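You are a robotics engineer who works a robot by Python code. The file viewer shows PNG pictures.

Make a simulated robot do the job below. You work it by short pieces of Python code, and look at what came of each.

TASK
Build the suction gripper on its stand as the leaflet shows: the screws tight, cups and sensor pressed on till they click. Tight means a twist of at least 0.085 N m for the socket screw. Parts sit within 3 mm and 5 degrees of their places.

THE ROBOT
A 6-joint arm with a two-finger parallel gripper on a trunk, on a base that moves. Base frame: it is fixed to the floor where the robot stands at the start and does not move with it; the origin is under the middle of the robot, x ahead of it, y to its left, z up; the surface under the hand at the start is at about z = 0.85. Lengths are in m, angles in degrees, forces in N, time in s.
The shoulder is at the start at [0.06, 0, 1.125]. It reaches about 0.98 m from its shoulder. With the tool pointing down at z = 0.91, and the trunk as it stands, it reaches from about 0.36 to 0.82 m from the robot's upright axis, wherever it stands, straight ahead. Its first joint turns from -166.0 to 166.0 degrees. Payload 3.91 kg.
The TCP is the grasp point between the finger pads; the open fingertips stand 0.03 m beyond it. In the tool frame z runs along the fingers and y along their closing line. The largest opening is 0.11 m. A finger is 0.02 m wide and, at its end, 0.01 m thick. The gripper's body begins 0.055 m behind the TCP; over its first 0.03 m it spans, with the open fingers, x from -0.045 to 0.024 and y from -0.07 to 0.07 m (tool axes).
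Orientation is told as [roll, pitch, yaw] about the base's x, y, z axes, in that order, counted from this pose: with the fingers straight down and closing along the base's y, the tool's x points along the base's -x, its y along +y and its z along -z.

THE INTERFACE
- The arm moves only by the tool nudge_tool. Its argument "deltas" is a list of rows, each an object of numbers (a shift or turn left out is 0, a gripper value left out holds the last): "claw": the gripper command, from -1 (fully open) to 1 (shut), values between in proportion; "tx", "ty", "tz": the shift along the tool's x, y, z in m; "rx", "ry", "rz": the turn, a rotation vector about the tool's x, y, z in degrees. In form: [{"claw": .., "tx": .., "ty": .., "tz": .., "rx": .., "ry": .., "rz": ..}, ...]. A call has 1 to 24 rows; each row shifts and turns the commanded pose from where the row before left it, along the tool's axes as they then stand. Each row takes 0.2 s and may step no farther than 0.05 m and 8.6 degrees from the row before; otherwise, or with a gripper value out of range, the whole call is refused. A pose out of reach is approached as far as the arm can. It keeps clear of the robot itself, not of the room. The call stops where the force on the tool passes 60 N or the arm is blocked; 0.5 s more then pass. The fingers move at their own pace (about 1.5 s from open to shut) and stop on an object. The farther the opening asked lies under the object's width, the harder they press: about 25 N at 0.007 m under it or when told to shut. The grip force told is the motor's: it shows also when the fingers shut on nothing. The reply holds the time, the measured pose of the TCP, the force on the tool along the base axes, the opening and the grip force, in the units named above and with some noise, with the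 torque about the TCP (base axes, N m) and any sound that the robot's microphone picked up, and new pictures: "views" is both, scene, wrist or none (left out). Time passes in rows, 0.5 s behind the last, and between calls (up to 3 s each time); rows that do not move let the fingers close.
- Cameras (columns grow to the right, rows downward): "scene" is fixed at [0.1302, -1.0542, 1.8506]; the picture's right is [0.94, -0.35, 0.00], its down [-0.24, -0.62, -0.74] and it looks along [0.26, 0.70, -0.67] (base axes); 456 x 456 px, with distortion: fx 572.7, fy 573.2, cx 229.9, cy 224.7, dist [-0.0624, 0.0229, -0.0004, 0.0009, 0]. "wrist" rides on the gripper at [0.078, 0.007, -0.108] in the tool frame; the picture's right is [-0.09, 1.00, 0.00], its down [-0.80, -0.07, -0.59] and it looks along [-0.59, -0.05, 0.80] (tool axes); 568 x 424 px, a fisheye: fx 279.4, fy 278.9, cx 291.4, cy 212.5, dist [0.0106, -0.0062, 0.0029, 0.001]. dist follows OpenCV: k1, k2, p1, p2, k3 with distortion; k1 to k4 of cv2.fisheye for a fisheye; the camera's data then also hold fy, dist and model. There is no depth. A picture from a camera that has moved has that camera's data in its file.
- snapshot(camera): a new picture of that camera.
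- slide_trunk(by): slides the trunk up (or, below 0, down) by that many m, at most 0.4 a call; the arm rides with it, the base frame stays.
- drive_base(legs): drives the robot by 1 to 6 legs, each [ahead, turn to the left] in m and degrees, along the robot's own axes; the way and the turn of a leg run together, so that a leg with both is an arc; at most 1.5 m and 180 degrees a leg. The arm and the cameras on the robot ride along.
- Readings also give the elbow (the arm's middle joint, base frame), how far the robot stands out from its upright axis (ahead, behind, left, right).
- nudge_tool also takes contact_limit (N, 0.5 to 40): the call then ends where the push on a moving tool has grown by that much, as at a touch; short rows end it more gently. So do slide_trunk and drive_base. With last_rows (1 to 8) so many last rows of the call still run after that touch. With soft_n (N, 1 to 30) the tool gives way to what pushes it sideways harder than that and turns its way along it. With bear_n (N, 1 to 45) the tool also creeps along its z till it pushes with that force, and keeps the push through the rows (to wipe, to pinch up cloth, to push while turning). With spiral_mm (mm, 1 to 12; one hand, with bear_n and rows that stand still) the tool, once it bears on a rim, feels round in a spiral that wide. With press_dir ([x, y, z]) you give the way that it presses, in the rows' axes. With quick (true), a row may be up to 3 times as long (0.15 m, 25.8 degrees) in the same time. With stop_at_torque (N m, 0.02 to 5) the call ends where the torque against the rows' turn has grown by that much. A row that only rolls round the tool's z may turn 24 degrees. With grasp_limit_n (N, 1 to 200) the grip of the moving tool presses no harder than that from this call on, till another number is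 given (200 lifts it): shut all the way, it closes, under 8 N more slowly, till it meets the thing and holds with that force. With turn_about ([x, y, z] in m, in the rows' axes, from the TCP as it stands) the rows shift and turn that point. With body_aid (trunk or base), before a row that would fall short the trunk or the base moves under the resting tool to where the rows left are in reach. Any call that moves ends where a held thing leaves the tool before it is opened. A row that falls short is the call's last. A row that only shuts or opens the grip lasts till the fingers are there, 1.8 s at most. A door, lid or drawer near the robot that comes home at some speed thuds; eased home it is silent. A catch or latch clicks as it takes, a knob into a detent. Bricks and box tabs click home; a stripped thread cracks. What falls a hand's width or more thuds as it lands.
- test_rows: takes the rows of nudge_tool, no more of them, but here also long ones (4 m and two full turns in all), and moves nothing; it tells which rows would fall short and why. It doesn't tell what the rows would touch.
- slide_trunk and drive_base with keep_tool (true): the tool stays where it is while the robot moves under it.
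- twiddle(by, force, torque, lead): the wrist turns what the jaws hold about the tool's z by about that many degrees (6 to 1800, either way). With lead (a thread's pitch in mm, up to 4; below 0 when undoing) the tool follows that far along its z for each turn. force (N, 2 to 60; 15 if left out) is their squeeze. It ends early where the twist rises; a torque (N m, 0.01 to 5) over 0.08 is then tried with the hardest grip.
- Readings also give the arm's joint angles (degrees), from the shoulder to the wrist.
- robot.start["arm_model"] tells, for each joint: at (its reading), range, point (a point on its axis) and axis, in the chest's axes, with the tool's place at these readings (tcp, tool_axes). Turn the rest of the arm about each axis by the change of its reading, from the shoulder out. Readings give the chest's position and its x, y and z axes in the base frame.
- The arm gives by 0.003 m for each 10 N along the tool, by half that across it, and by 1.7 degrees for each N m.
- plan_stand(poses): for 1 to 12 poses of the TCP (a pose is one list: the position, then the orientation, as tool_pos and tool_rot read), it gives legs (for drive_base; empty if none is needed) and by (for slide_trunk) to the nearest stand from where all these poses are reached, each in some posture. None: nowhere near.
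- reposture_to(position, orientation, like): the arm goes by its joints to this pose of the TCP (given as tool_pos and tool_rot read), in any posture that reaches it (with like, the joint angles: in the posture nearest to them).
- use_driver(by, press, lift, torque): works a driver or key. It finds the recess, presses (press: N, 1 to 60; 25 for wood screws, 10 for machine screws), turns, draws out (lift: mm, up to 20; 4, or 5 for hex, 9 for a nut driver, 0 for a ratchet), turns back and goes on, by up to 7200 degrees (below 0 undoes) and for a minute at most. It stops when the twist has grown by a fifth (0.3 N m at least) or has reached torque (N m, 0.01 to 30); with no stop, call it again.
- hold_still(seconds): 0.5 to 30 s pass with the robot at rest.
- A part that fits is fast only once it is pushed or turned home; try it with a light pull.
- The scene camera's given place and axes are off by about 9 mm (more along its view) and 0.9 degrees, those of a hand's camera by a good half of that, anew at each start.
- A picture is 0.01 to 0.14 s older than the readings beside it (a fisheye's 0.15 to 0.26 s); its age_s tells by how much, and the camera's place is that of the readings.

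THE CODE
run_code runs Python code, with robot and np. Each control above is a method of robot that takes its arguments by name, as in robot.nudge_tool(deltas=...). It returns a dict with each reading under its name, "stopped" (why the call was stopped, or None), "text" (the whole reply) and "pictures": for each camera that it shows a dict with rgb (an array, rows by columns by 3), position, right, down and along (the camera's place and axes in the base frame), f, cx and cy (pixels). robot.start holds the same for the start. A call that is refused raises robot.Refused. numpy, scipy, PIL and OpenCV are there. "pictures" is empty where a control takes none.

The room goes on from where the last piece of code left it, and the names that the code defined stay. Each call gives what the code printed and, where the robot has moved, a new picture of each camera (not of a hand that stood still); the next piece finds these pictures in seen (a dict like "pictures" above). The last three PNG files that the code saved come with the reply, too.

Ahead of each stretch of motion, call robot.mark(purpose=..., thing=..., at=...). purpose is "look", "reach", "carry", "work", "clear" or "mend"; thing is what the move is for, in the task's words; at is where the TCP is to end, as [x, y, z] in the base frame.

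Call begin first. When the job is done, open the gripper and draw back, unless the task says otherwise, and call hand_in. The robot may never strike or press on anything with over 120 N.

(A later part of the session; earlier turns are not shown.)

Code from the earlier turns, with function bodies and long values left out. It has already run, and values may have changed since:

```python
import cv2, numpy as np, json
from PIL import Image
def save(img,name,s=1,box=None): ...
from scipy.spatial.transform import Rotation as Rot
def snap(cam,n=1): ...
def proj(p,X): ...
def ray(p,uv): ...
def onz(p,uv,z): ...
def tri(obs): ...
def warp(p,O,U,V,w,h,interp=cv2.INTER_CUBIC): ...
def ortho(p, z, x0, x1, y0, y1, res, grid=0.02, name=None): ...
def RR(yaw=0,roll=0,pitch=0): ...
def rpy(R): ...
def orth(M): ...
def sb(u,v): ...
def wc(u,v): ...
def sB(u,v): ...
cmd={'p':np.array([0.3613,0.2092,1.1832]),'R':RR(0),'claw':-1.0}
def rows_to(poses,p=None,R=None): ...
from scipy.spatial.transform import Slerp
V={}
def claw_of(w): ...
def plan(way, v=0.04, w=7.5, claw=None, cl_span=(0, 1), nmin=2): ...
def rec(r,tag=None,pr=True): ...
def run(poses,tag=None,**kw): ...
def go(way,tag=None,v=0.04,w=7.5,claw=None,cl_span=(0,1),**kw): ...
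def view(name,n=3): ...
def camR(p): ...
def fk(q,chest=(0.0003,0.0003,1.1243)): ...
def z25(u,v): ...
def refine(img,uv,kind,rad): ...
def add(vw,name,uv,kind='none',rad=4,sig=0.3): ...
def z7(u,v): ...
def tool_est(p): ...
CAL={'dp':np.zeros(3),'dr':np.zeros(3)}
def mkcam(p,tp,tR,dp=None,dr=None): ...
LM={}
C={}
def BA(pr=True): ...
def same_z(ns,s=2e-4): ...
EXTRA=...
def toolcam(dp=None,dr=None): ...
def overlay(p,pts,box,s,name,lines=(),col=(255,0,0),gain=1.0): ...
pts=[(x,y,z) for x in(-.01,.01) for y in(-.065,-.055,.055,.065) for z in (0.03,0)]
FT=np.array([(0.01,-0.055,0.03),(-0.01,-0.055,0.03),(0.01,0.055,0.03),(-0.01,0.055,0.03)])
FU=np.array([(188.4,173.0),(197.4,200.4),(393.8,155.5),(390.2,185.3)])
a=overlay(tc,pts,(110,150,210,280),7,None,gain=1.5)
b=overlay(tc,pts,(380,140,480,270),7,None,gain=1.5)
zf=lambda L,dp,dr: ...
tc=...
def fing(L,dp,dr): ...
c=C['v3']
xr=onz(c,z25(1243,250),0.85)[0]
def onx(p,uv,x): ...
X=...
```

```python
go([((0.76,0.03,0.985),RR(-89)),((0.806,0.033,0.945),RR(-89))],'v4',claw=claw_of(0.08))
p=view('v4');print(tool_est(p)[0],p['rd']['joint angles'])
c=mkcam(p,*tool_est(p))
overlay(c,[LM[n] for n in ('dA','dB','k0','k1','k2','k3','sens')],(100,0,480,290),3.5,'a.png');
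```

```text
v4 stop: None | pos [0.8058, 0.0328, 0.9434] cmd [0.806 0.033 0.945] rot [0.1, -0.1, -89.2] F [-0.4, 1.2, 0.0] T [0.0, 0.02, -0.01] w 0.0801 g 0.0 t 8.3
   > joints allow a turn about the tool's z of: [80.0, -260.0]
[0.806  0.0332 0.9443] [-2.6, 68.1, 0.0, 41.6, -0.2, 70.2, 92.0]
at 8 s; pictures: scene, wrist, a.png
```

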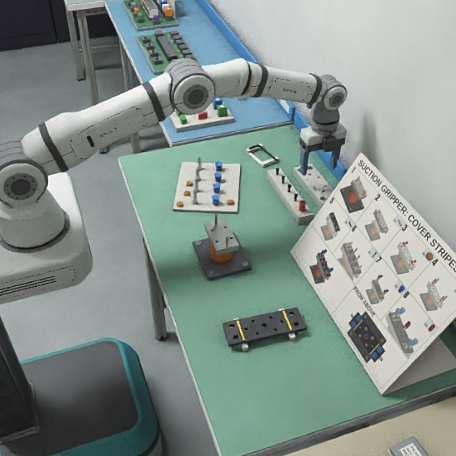

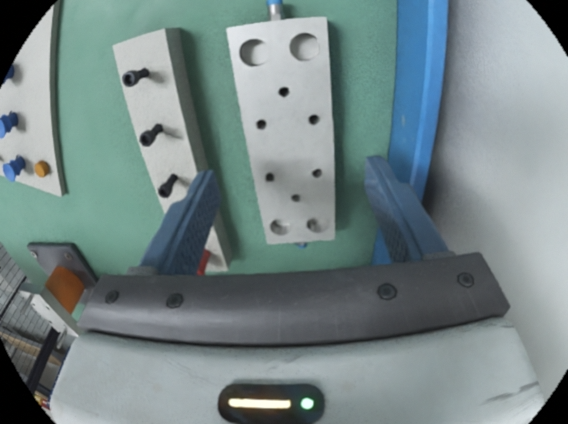

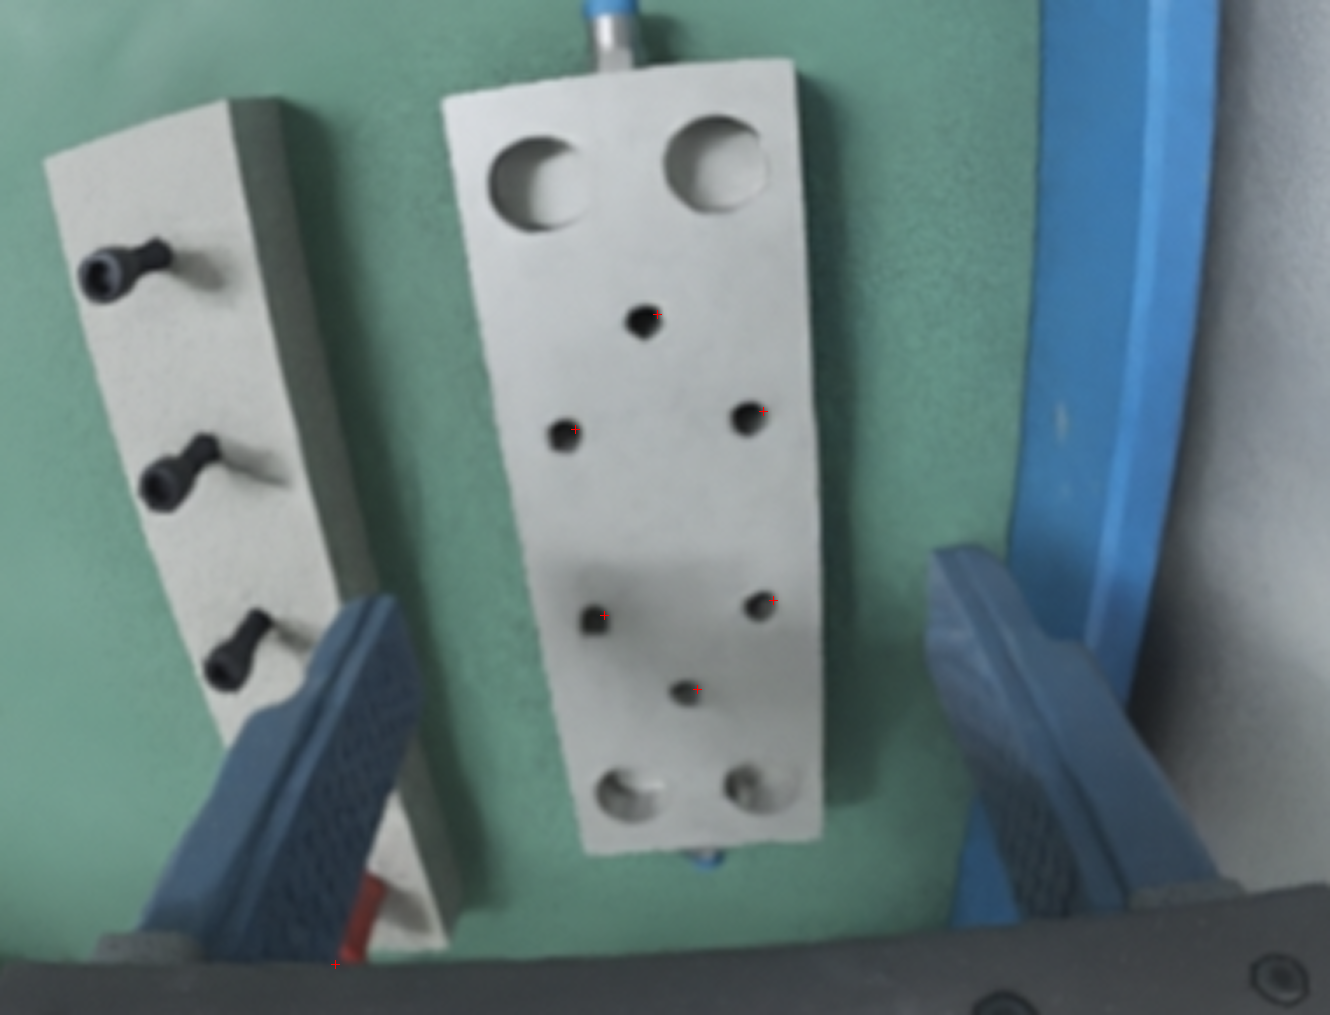

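```python
def zz(box,s): return lambda u,v:((u+.5)/s-.5+box[0],(v+.5)/s-.5+box[1])
z=zz((100,0),3.5)
for n,uv in dict(dA=(644,321),k2=(564,435),k3=(748,418),k0=(594,620),k1=(760,605),dB=(685,692)).items(): add('v4',n,z(*uv),'dark',7.5,0.35)
add('v4','f3',(41.5,169),'orange',10,0.4)
for n,uv in dict(s0=(102,276),s1=(161,487),s2=(226,671)).items(): add('v4',n,z(*uv),sig=0.6)
for n,uv in dict(s0=(903,52),s1=(907,180),s2=(904,303),s3=(901,411)).items(): add('v3',n,z25(*uv),sig=0.6)
add('v2','s3',z25(1363,110),sig=0.8)
for n,uv in dict(s0=(425,335),s1=(484,416),s2=(546,502),s3=(609,596)).items(): add('s',n,sB(*uv),sig=0.7)
for n,uv in dict(pA0=(540,184),pA1=(717,164),pB0=(632,794),pB1=(763,788)).items(): add('v4',n,z(*uv),sig=0.5)
for n,uv in dict(pA0=(1091,72),pA1=(1163,80),pB1=(1128,408)).items(): add('v3',n,z25(*uv),sig=0.6)
EXTRA[3]=same_z(['dA','dB','k0','k1','k2','k3','pA0','pA1','pB0','pB1']);EXTRA.append(same_z(['s0','s1','s2','s3']))
BA()
```

```text
cost 26.357737042507075 n 86 dp [-2.4399  1.3352  7.0642] +- [0.8358 0.717  1.2523] dr [ 0.3374 -0.4496  0.437 ] +- [0.1094 0.1271 0.1096] scene [ 0.0029  0.001  -0.0077] [-0.4193 -0.5316  0.2003]
w0 [-0.07 -0.22  0.15] [-0.02  0.   -0.03] tp [0.3615 0.2093 1.1833] cmd err [0.2 0.1 0.1]
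v1 [-0.09  0.19 -0.19] [ 0.01 -0.    0.01] tp [0.442  0.0599 1.07  ] cmd err [ 2.  -0.1 -0. ]
v2 [0.15 0.39 0.2 ] [0.01 0.   0.06] tp [ 0.4662 -0.11    1.0156] cmd err [ 1.2 -0.   0.6]
v3 [-0.42 -0.64 -0.26] [-0.03 -0.01 -0.04] tp [0.6604 0.0178 1.0084] cmd err [ 0.4 -2.2 -1.6]
v4 [0.42 0.21 0.11] [ 0.    0.01 -0.  ] tp [0.8064 0.0334 0.9444] cmd err [ 0.4  0.4 -0.6]
b0 [ 0.428  -0.0739  0.8612] [0.6 0.6 1.5] []
b1 [ 0.4252 -0.1781  0.8613] [0.6 0.8 1.5] []
b2 [ 0.5127 -0.0763  0.8612] [0.6 0.6 1.5] []
b3 [ 0.5095 -0.181   0.8612] [0.6 0.8 1.5] []
dA [0.8049 0.0719 0.8719] [0.8 0.9 1.5] []
dB [ 0.8063 -0.0084  0.8719] [0.8 1.  1.5] []
f0 [0.4284 0.0824 0.8614] [0.7 0.6 1.3] []
f1 [0.4584 0.1191 0.8614] [0.7 0.6 1.3] []
f2 [0.4774 0.1577 0.8614] [0.7 0.7 1.3] []
f3 [0.5569 0.0446 0.8613] [0.6 0.6 1.3] []
h0 [ 0.4515 -0.1467  0.9238] [0.6 0.8 1.5] [('v1', [-0.1, -0.7])]
h1 [ 0.4853 -0.1479  0.9239] [0.6 0.8 1.5] []
h2 [ 0.453  -0.1068  0.9238] [0.6 0.7 1.5] [('v1', [0.8, 0.1])]
h3 [ 0.4866 -0.1075  0.9238] [0.6 0.7 1.5] []
k0 [0.789  0.0111 0.8718] [0.7 0.9 1.5] []
k1 [0.8229 0.0118 0.8719] [0.8 1.  1.5] []
k2 [0.7882 0.0515 0.8719] [0.8 0.9 1.5] []
k3 [0.8224 0.0521 0.8719] [0.8 0.9 1.5] []
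pA0 [0.7898 0.0985 0.8719] [0.8 0.9 1.5] []
pA1 [0.8198 0.0992 0.8719] [0.8 0.9 1.5] []
pB0 [ 0.7918 -0.0358  0.8719] [0.8 1.2 1.5] []
pB1 [ 0.8222 -0.0359  0.8719] [0.8 1.2 1.5] [('v3', [-0.0, 0.9])]
s0 [0.7175 0.1001 0.8945] [0.8 0.8 1.4] []
s1 [0.7174 0.0601 0.8945] [0.8 0.8 1.4] []
s2 [0.7171 0.0197 0.8944] [0.7 0.9 1.4] []
s3 [ 0.7166 -0.0208  0.8944] [0.8 0.9 1.4] []
sens [ 0.7162 -0.061   0.9005] [0.8 1.  1.6] []
at 8 s; pictures: none, as the robot has not moved
```

```python
def grip(c,tag='grip',**kw):
    r=robot.nudge_tool(deltas=[{'claw':float(c)}],**kw);cmd['claw']=c;return rec(r,tag)
robot.mark(purpose='reach',thing='body (leaflet step 2)',at=[0.8054,0.0315,0.887])
go([((0.8054,0.0315,0.887),RR(-89))],'down',v=0.02)
grip(1)
p=view('v5');print(tool_est(p)[0],rpy(tool_est(p)[1]))
c=mkcam(p,*tool_est(p))
overlay(c,[LM[n] for n in ('dA','dB','k0','k1','k2','k3','s0','s1','s2','pA0','pA1','pB0','pB1')],(100,0,480,290),3.5,'a.png');
```

```text
down stop: None | pos [0.8055, 0.0318, 0.888] cmd [0.8054 0.0315 0.887 ] rot [0.0, -0.1, -89.2] F [0.2, 0.7, 1.2] T [0.02, -0.01, 0.02] w 0.0801 g 0.0 t 9.5
   > joints allow a turn about the tool's z of: [80.0, -260.0]
grip stop: None | pos [0.8058, 0.0317, 0.8879] cmd [0.8054 0.0315 0.887 ] rot [0.0, 0.0, -88.8] F [0.2, -0.9, -0.9] T [-0.02, 0.02, 0.02] w 0.0578 g 25.2 t 11.1
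   > mean force: [-0.42, -0.02, 0.0]
   > joints allow a turn about the tool's z of: [80.0, -260.0]
[0.8055 0.0321 0.8872] [  0.0429  -0.0413 -88.8504]
at 11 s; pictures: scene, wrist, a.png
```

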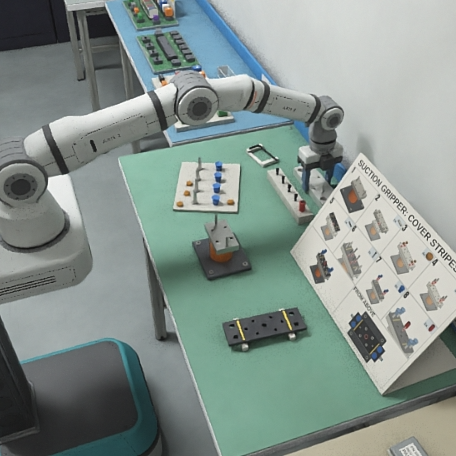

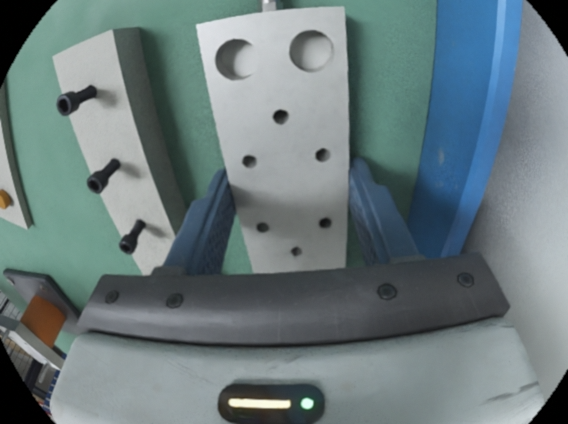

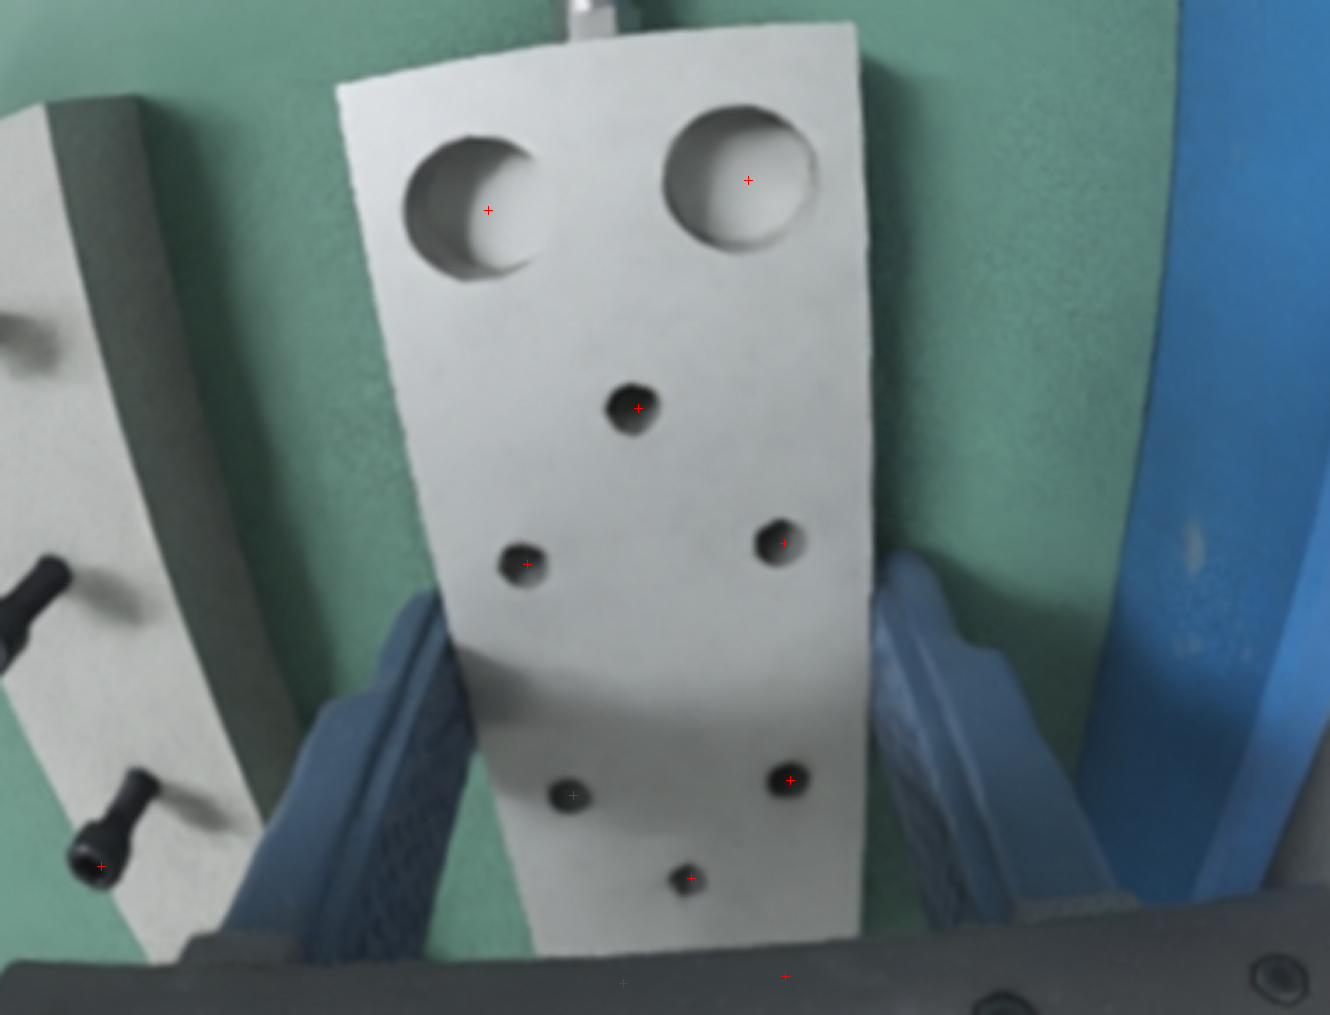

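```python
for n,uv in dict(dA=(633,408),k2=(524,565),k3=(781,542),k0=(570,796),k1=(788,779),dB=(688,880)).items(): add('v5',n+'_',z(*uv),sig=0.35)
for n,uv in dict(pA0=(479,208),pA1=(741,178)).items(): add('v5',n+'_',z(*uv),sig=0.4)
add('v5','s2',z(93,868),sig=0.7)
add('v5','s0',(63,105.5),sig=0.9);add('v5','s1',(94.5,185),sig=0.9)
# pattern in part frame: u along the short side (+x), v along the long side (+y)
PAT=dict(dA=(0,.04),dB=(0,-.04),k0=(-.017,-.02),k1=(.017,-.02),k2=(-.017,.02),k3=(.017,.02),pA0=(-.015,.067),pA1=(.015,.067),pB0=(-.015,-.067),pB1=(.015,-.067))
def fit2d(P,Q):
    P=np.array(P);Q=np.array(Q);a=P-P.mean(0);b=Q-Q.mean(0)
    th=np.arctan2((a[:,0]*b[:,1]-a[:,1]*b[:,0]).sum(),(a*b).sum());R=np.array([[np.cos(th),-np.sin(th)],[np.sin(th),np.cos(th)]])
    t=Q.mean(0)-R@P.mean(0);return t,np.degrees(th),Q-(P@R.T+t)
def rigid(m,s=2e-4):
    def f(L,a,b):
        ns=[n for n in m if n in L];return fit2d([m[n] for n in ns],[L[n][:2] for n in ns])[2].ravel()/s
    return f
PAT_={k+'_':v for k,v in PAT.items()}
STAND=dict(h0=(-.017,-.02),h1=(.017,-.02),h2=(-.017,.02),h3=(.017,.02),b0=(-.0424,.0524),b1=(-.0424,-.0524),b2=(.0424,.0524),b3=(.0424,-.0524))
EXTRA[3]=same_z(list(PAT)+list(PAT_))
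EXTRA+=[rigid(PAT),rigid(PAT_),rigid(STAND,3e-4)]
BA()
def part(m):
    ns=[n for n in m if n in LM];t,th,e=fit2d([m[n] for n in ns],[LM[n][:2] for n in ns]);return t,th,np.abs(e).max()
print(part(PAT),part(PAT_),part(STAND))
c=C['v5']
for n in PAT_:
    if n in LM: print(n,c['tR'].T@(LM[n]-c['tp']))
```

```text
cost 33.99246029525398 n 97 dp [-2.3537  1.0646  6.8604] +- [0.7832 0.6652 1.2426] dr [ 0.2891 -0.4315  0.4108] +- [0.0947 0.1108 0.1009] scene [ 0.002  -0.0001 -0.0104] [-0.34   -0.6597  0.2671]
w0 [-0.05 -0.25  0.2 ] [-0.02 -0.   -0.03] tp [0.3615 0.2093 1.1833] cmd err [0.2 0.1 0.1]
v1 [-0.09  0.17 -0.23] [ 0.01 -0.    0.  ] tp [0.442  0.0599 1.0699] cmd err [ 2.  -0.1 -0.1]
v2 [0.12 0.43 0.33] [0.02 0.   0.07] tp [ 0.4662 -0.11    1.0158] cmd err [1.2 0.  0.8]
v3 [-0.51 -0.6  -0.22] [-0.03 -0.   -0.04] tp [0.6603 0.0179 1.0084] cmd err [ 0.3 -2.1 -1.6]
v4 [-0.07  0.23  0.25] [ 0.01  0.01 -0.  ] tp [0.8059 0.0334 0.9446] cmd err [-0.1  0.4 -0.4]
v5 [ 0.65 -0.02 -0.3 ] [-0.01 -0.01 -0.01] tp [0.8062 0.0321 0.8869] cmd err [ 0.8  0.6 -0.1]
b0 [ 0.428  -0.0737  0.8612] [0.5 0.6 1.4] []
b1 [ 0.4251 -0.1782  0.8612] [0.6 0.6 1.4] []
b2 [ 0.5127 -0.0761  0.8612] [0.6 0.6 1.4] []
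b3 [ 0.5097 -0.1809  0.8612] [0.6 0.6 1.4] []
dA [0.8044 0.0721 0.8729] [0.6 0.8 1.4] []
dA_ [0.8049 0.0724 0.8729] [0.7 0.8 1.4] []
dB [ 0.8058 -0.0079  0.8728] [0.6 0.8 1.4] []
dB_ [ 0.8064 -0.0076  0.8729] [0.7 0.8 1.4] []
f0 [0.4283 0.0825 0.8616] [0.6 0.6 1.3] []
f1 [0.4583 0.1193 0.8616] [0.7 0.6 1.3] []
f2 [0.4772 0.1578 0.8616] [0.7 0.6 1.3] []
f3 [0.5568 0.0448 0.8615] [0.6 0.6 1.3] []
h0 [ 0.4514 -0.1467  0.9238] [0.6 0.6 1.4] [('v1', [-0.1, -0.7])]
h1 [ 0.4853 -0.1478  0.9238] [0.6 0.6 1.4] []
h2 [ 0.4528 -0.1068  0.9238] [0.6 0.6 1.4] [('v1', [0.7, -0.0])]
h3 [ 0.4865 -0.1075  0.9238] [0.6 0.6 1.4] []
k0 [0.7885 0.0117 0.8729] [0.6 0.8 1.4] []
k0_ [0.7892 0.012  0.8729] [0.7 0.8 1.4] []
k1 [0.8224 0.0123 0.8729] [0.6 0.8 1.4] []
k1_ [0.8231 0.0128 0.8728] [0.7 0.8 1.4] []
k2 [0.7877 0.0518 0.8729] [0.6 0.8 1.4] []
k2_ [0.7884 0.052  0.8729] [0.7 0.8 1.4] []
k3 [0.8218 0.0524 0.8729] [0.6 0.8 1.4] []
k3_ [0.8224 0.0528 0.8729] [0.7 0.8 1.4] []
pA0 [0.7891 0.0988 0.8729] [0.7 0.8 1.4] []
pA0_ [0.7895 0.099  0.8729] [0.8 0.8 1.4] []
pA1 [0.8191 0.0994 0.8729] [0.7 0.8 1.4] []
pA1_ [0.8194 0.0997 0.8729] [0.8 0.8 1.4] []
pB0 [ 0.7913 -0.0351  0.8729] [0.6 0.8 1.4] []
pB1 [ 0.8213 -0.0347  0.8729] [0.6 0.8 1.4] [('v4', [-0.4, -0.8])]
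s0 [0.7171 0.1002 0.8955] [0.7 0.7 1.3] [('v5', [0.9, -0.3])]
s1 [0.7172 0.0604 0.8955] [0.7 0.7 1.3] []
s2 [0.7168 0.0203 0.8954] [0.7 0.8 1.3] []
s3 [ 0.7163 -0.0203  0.8954] [0.8 0.9 1.3] []
sens [ 0.716  -0.0605  0.901 ] [0.8 0.9 1.5] [('v2', [-0.1, -0.6])]
(array([0.8051, 0.0321]), np.float64(0.9638614647900209), np.float64(8.752267481149101e-05)) (array([0.8057, 0.0324]), np.float64(1.1008271675384291), np.float64(7.701830951389876e-05)) (array([ 0.4689, -0.1272]), np.float64(-1.6746287022418878), np.float64(0.00024943652057429766))
dA_ [ 0.0403 -0.0005  0.014 ]
dB_ [-0.0397 -0.0005  0.014 ]
k0_ [-0.0197 -0.0174  0.014 ]
k1_ [-0.0196  0.0165  0.0141]
k2_ [ 0.0203 -0.0174  0.014 ]
k3_ [0.0204 0.0166 0.0141]
pA0_ [ 0.0673 -0.0153  0.014 ]
pA1_ [0.0673 0.0146 0.014 ]
at 11 s; pictures: none, as the robot has not moved
```

```python
robot.mark(purpose='carry',thing='body onto the stand (leaflet step 2)',at=[0.4694,-0.1275,0.958])
go([((0.803,0.0315,0.935),RR(-89)),((0.75,0.025,0.995),RR(-89.3)),((0.58,-0.025,1.02),RR(-90.5)),((0.485,-0.115,1.012),RR(-91.6)),((0.4694,-0.1275,0.997),RR(-91.7))],'hover',v=0.035)
p=view('v6');print(tool_est(p)[0],rpy(tool_est(p)[1]),fk(p['rd']['joint angles'])[0])
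c=mkcam(p,*tool_est(p));c5=C['v5']
inh=[c['tp']+c['tR']@(c5['tR'].T@(LM[n]-c5['tp'])) for n in PAT_ if n in LM]
overlay(c,inh+[LM[n] for n in STAND],(100,0,480,290),3.5,'a.png');
save(seen['scene']['rgb'] if False else snap('scene')['rgb'],'b.png',8,(170,170,290,290))
```

```text
hover stop: None | pos [0.4697, -0.1266, 0.9966] cmd [ 0.4694 -0.1275  0.997 ] rot [0.0, 0.1, -91.6] F [-1.3, -0.1, -4.8] T [-0.02, 0.0, 0.0] w 0.0578 g 25.1 t 14.7
   > joints allow a turn about the tool's z of: [90.0, -240.0]
[ 0.469  -0.1266  0.9968] [  0.0275   0.1946 -91.618 ] [ 0.469  -0.1263  0.9968]
at 15 s; pictures: scene, wrist, a.png, b.png
```

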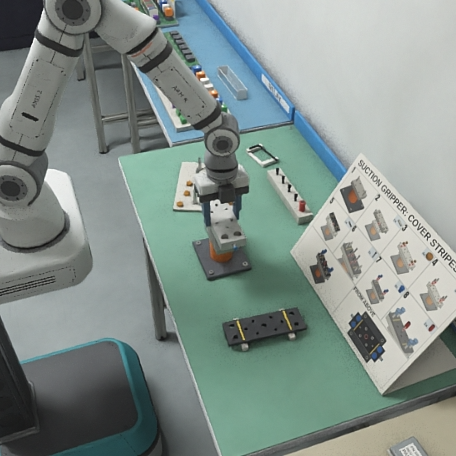

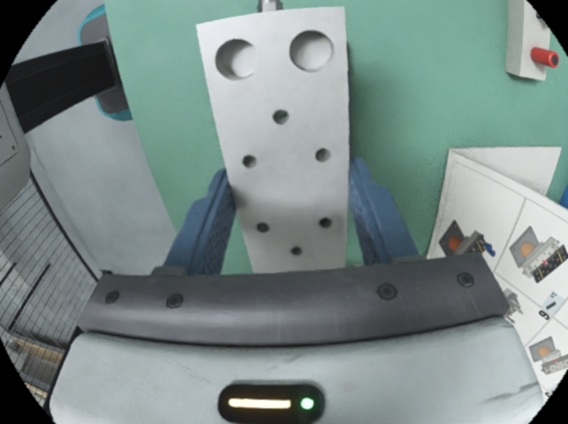

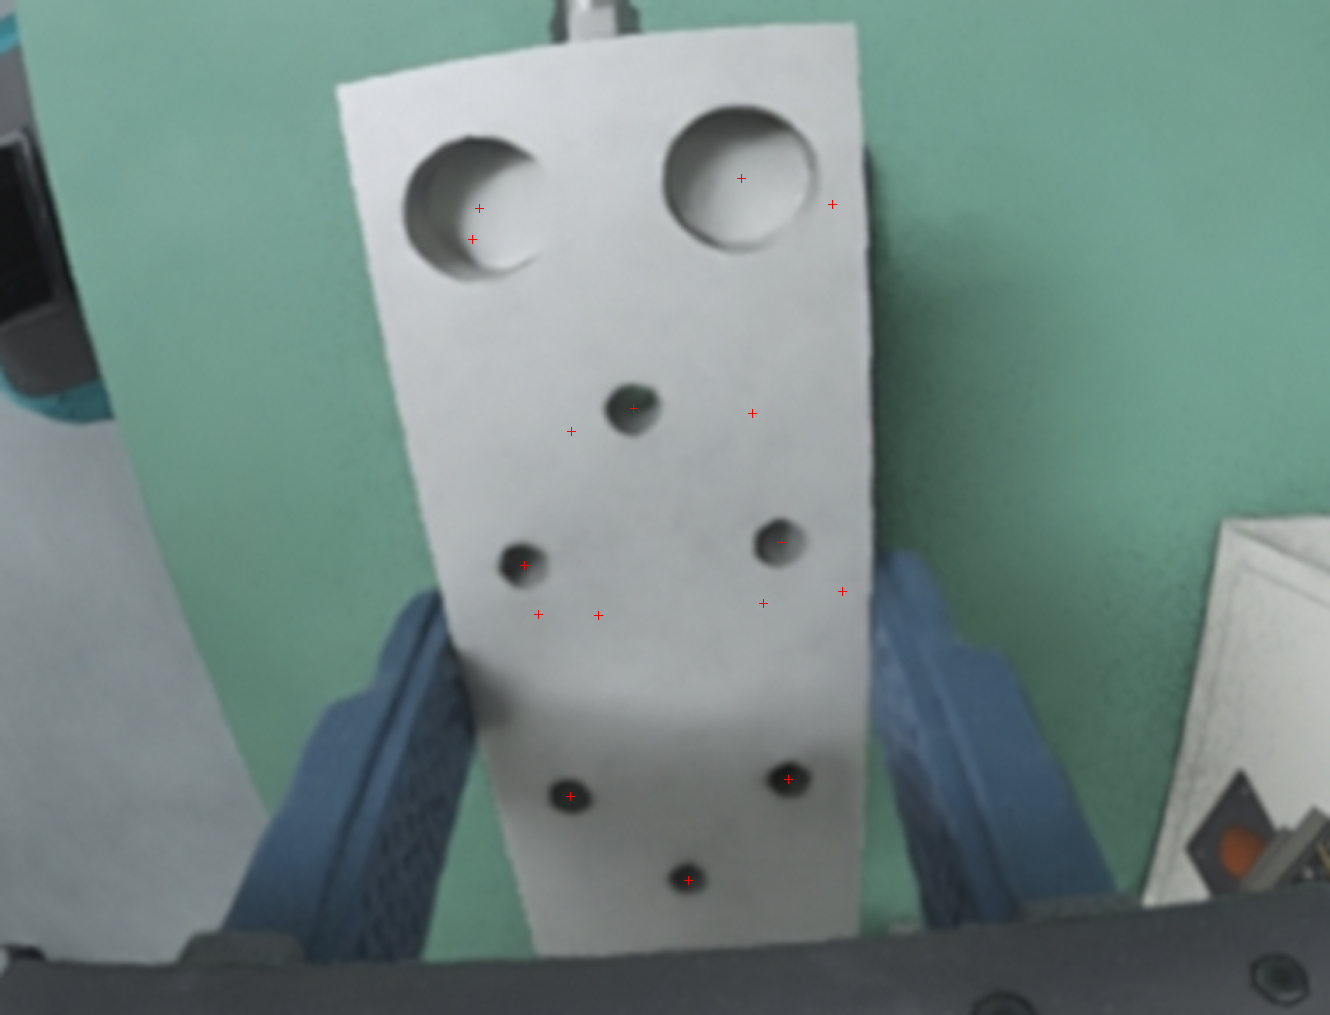

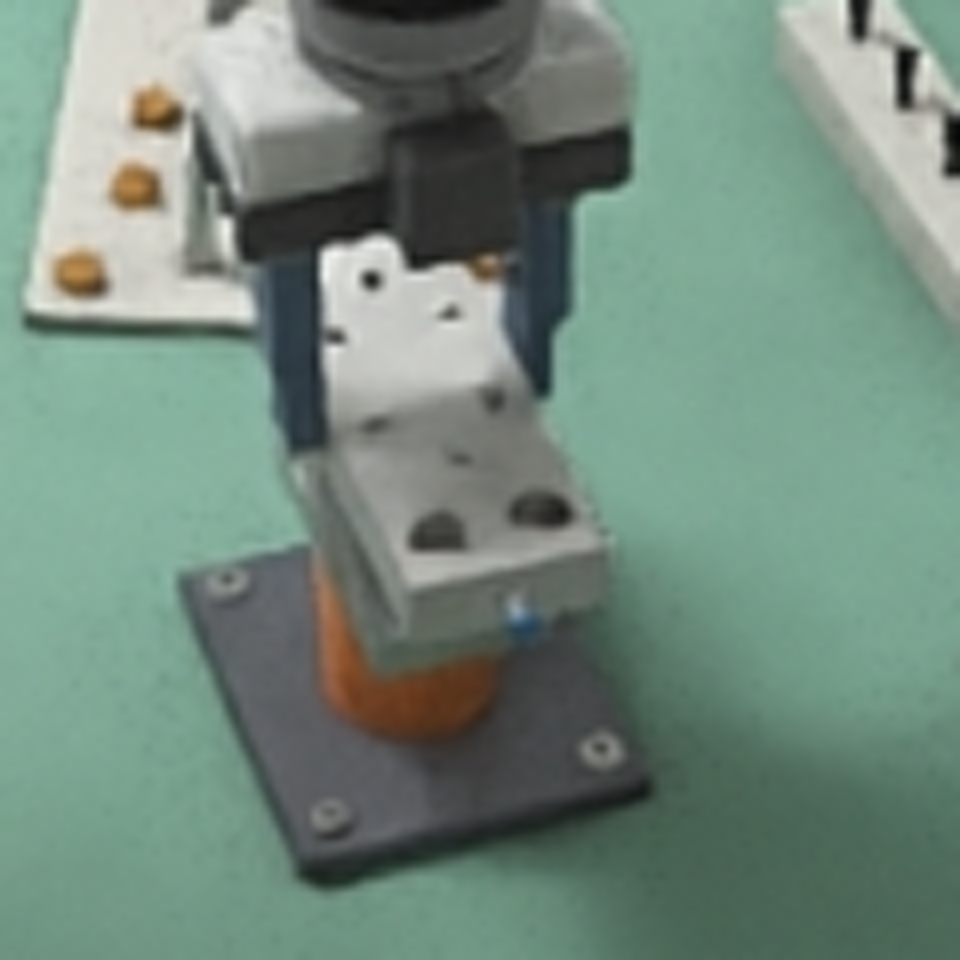

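```python
def line(p1,R1=None,step=0.004,claw=None):
    p1=np.array(p1,float);R1=cmd['R'] if R1 is None else R1
    n=max(1,int(np.ceil(np.linalg.norm(p1-cmd['p'])/step)));sl=Slerp([0,1],Rot.from_matrix([cmd['R'],R1]))
    return [(cmd['p']+(p1-cmd['p'])*(i+1)/n,sl((i+1)/n).as_matrix(),claw) for i in range(n)]
def path(pts,R1=None,step=0.004):
    sv=dict(cmd);out=[]
    for q in pts:
        l=line(q,R1,step);out+=l;cmd['p'],cmd['R']=l[-1][0],l[-1][1]
    cmd.update(sv);return out
r=run(path([(0.4695,-0.1279,0.989),(0.4695,-0.1279,0.953)],step=0.003),'seat',contact_limit=5)
print(fk(r['joint angles'])[0])
```

```text
seat stop: stopped in row 5: the force on the tool changed by as much as was asked; the commanded pose now lies on the row's line, as far along as the tool got | pos [0.4695, -0.1273, 0.9896] cmd [ 0.4695 -0.1279  0.953 ] rot [0.0, 0.1, -91.6] F [-0.2, 0.5, -4.3] T [0.04, -0.01, 0.03] w 0.0578 g 25.1 t 16.1
   > joints allow a turn about the tool's z of: [90.0, -240.0]
   > stopped in row 5: the force on the tool changed by as much as was asked; the commanded pose now lies on the row's line, as far along as the tool got
[ 0.47   -0.128   0.9908]
at 16 s; pictures: scene, wrist
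```

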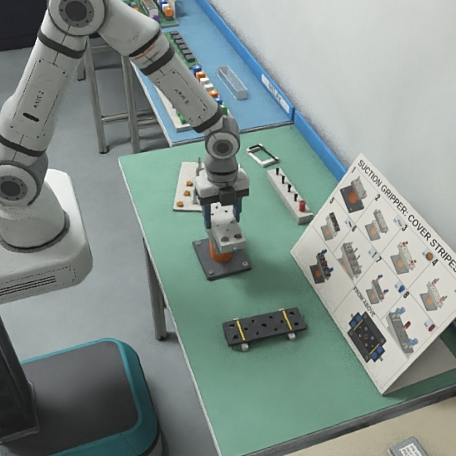

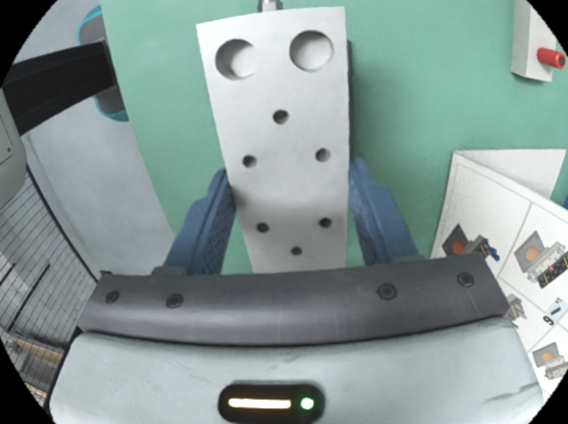

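```python
cmd['p']=np.array([0.4695,-0.1279,0.9902]);cmd['R']=RR(-91.7)
t,th,_=part(STAND);SC=t;STH=th
def S(u,v,z=0):
    a=np.radians(STH);return np.array([SC[0]+u*np.cos(a)-v*np.sin(a),SC[1]+u*np.sin(a)+v*np.cos(a),z])
def circ(c,r,n=48): a=np.linspace(0,2*np.pi,n+1);return np.array(c)+r*np.stack([np.cos(a),np.sin(a),0*a],1)
ls=[circ(S(0,v,zv),0.003) for v in(-.04,.04) for zv in (0.9238,0.9558)]+[circ(S(u,v,0.9238),0.003) for u in(-.017,.017) for v in(-.02,.02)]
overlay(C['v2'],[],(250,85,345,230),8,'a.png',ls,gain=1.5);
overlay(C['s'],[],(195,205,250,260),14,'b.png',ls);
overlay(C['v1'],[],(165,190,255,280),10,'c.png',ls,gain=1.4);
```

```text
at 16 s; pictures: a.png, b.png, c.png
```

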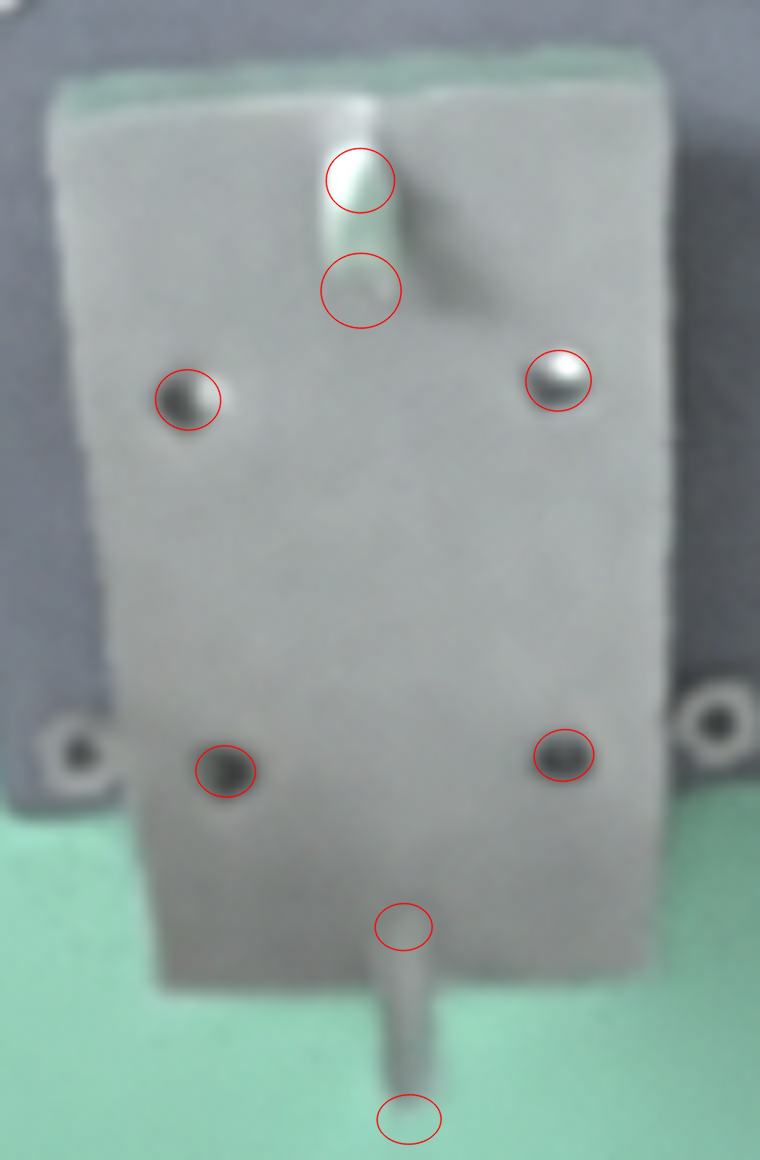

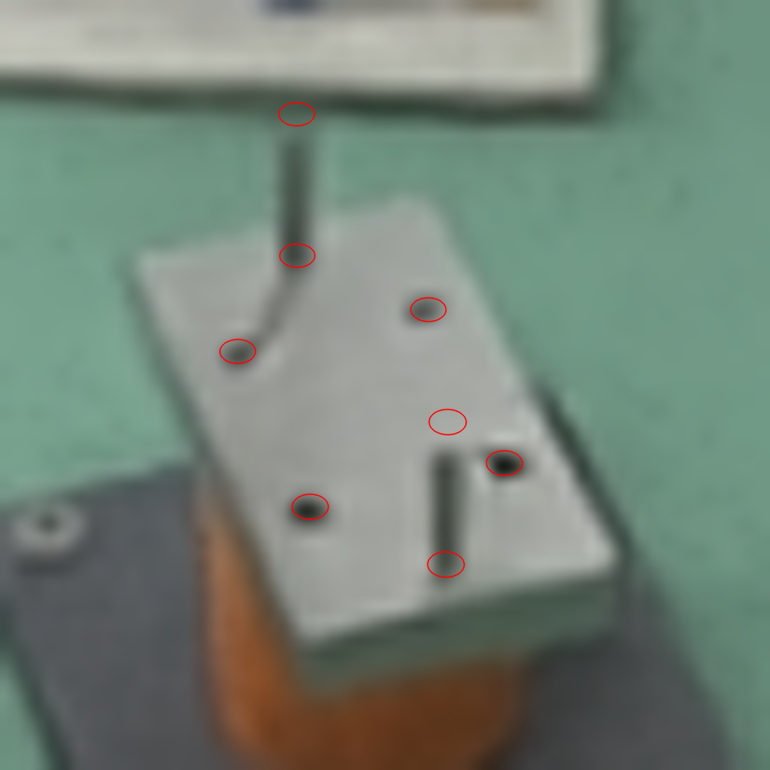

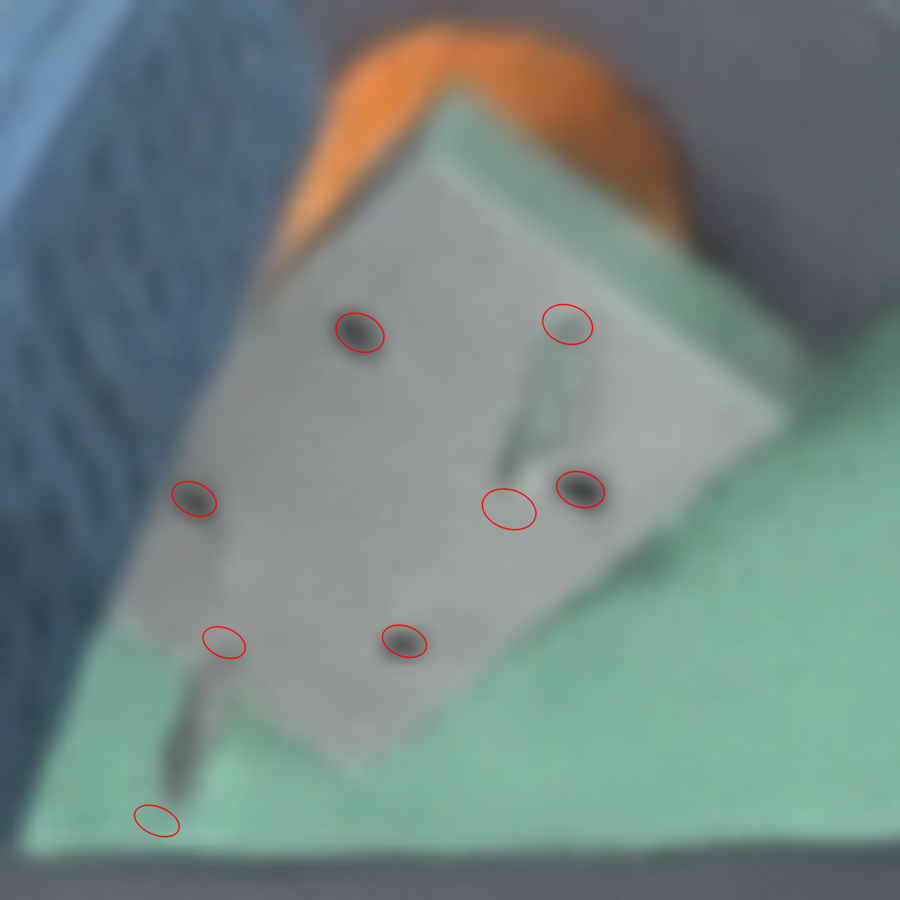

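```python
def sync(r,keepR=True):
    a,b=fk(r['joint angles'],(0.0004,0.0003,r['chest position'][2]))
    cmd['p']=0.6*a+0.4*np.array(r['tool_pos'])
    if not keepR: cmd['R']=orth(b+RR(r['tool_rot'][2],r['tool_rot'][0],r['tool_rot'][1]))
    return cmd['p']
robot.mark(purpose='work',thing='body onto the dowels of the stand',at=[0.4694,-0.1275,0.96])
r=rec(robot.nudge_tool(deltas=[{'tz':0.0}]*4,bear_n=10,spiral_mm=3),'spiral');print(sync(r))
p=view('v7');c=mkcam(p,*tool_est(p))
inh=[c['tp']+c['tR']@(c5['tR'].T@(LM[n]-c5['tp'])) for n in PAT_ if n in LM]
overlay(c,inh,(100,0,480,290),3.5,'a.png');
save(snap('scene')['rgb'],'b.png',8,(170,170,290,290))
```

```text
spiral stop: stopped in row 4: it sank and bears again, or is held from two sides; the commanded pose is now the measured one | pos [0.4689, -0.1267, 0.961] cmd [ 0.4695 -0.1279  0.9902] rot [0.1, -0.2, -91.2] F [-0.7, 0.7, -5.1] T [0.01, 0.03, -0.01] w 0.0578 g 24.8 t 20.1
   > mean force: [-0.34, 1.14, -1.44]
   > joints allow a turn about the tool's z of: [90.0, -240.0]
   > the tool went since the first touch: [-0.0002, 0.0005, -0.0265]
   > stopped in row 4: it sank and bears again, or is held from two sides; the commanded pose is now the measured one
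[ 0.4694 -0.1263  0.9614]
at 20 s; pictures: scene, wrist, a.png, b.png
```

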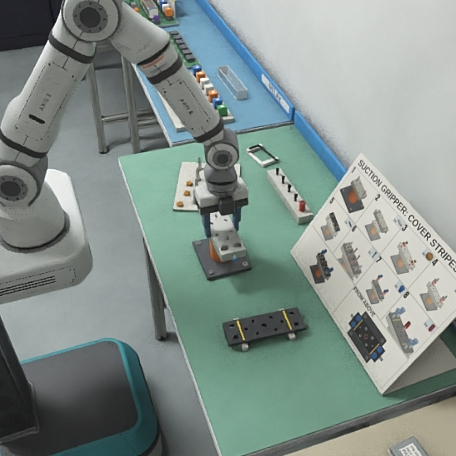

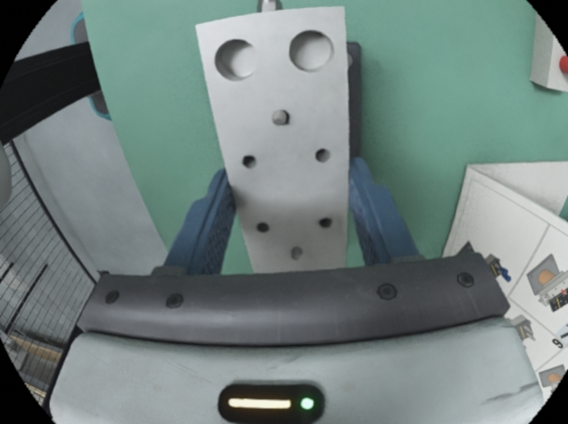

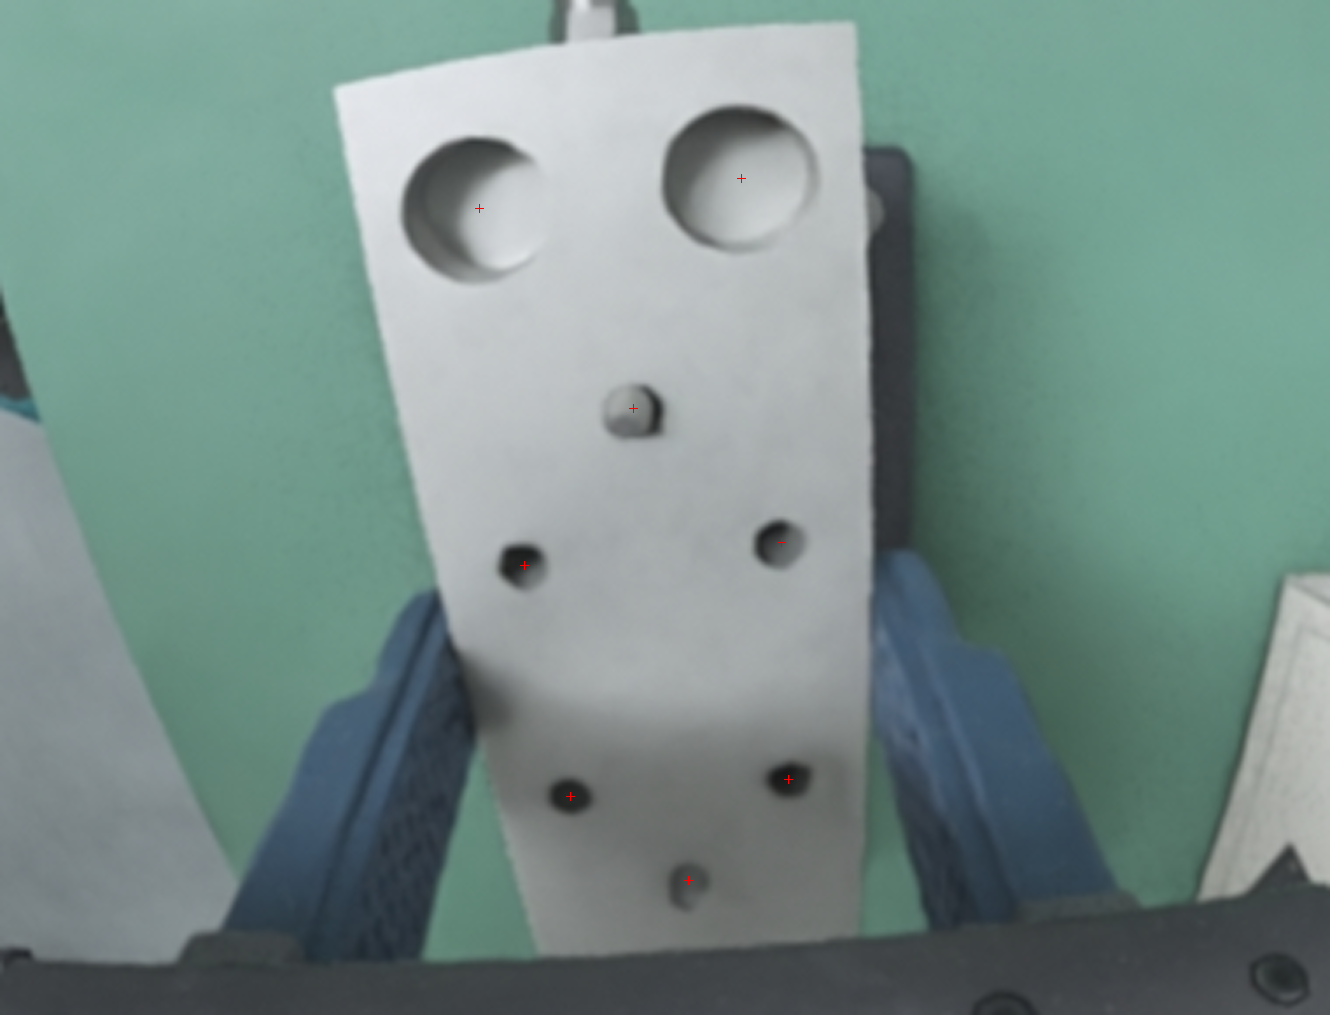

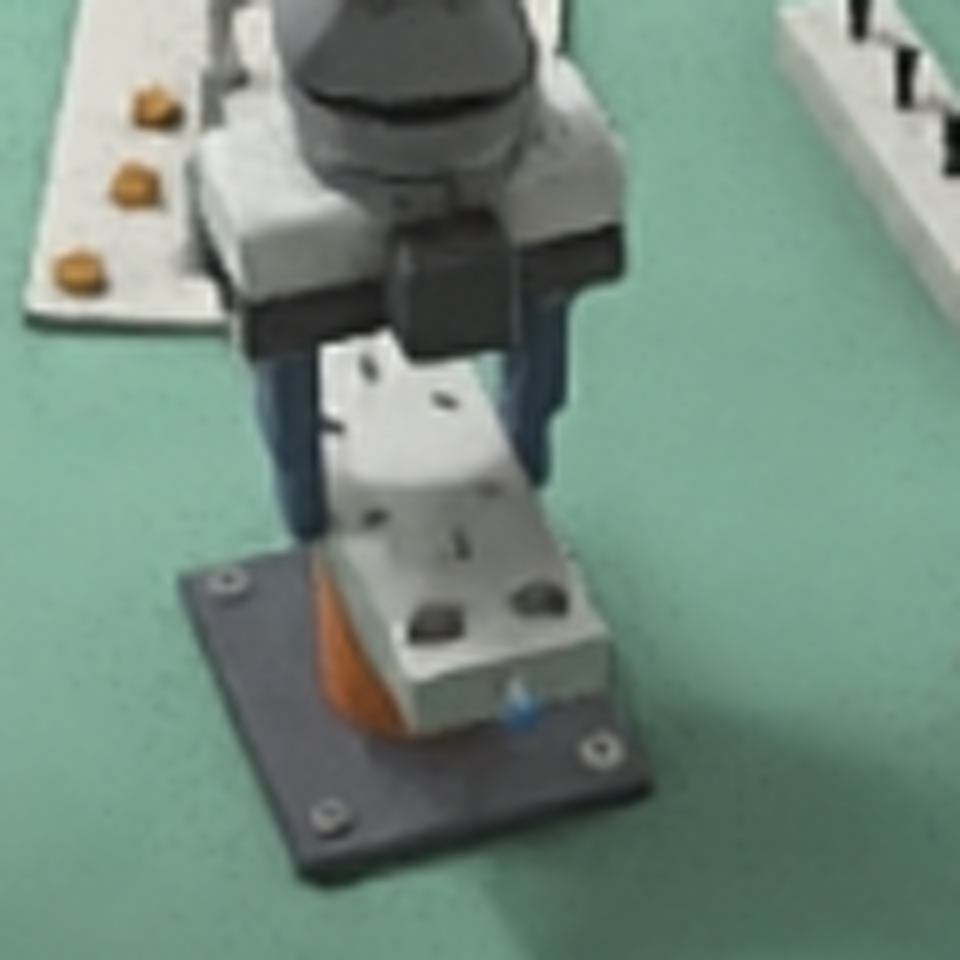

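```python
cmd['R']=RR(-91.25,0.1,-0.15)
ortho(C['v1'],0.858,0.39,0.66,-0.02,0.29,0.00027,0.02,'a.png');
save(V['v3']['rgb'],'b.png',8,(55,0,210,140))
ls=[circ(LM[n]-np.array([0,0,d]),0.0087) for n in('pA0_','pA1_') for d in (0,0.014)]
overlay(C['v5'],[],(195,10,355,100),8,'c.png',ls);
```

```text
at 20 s; pictures: a.png, b.png, c.png
```

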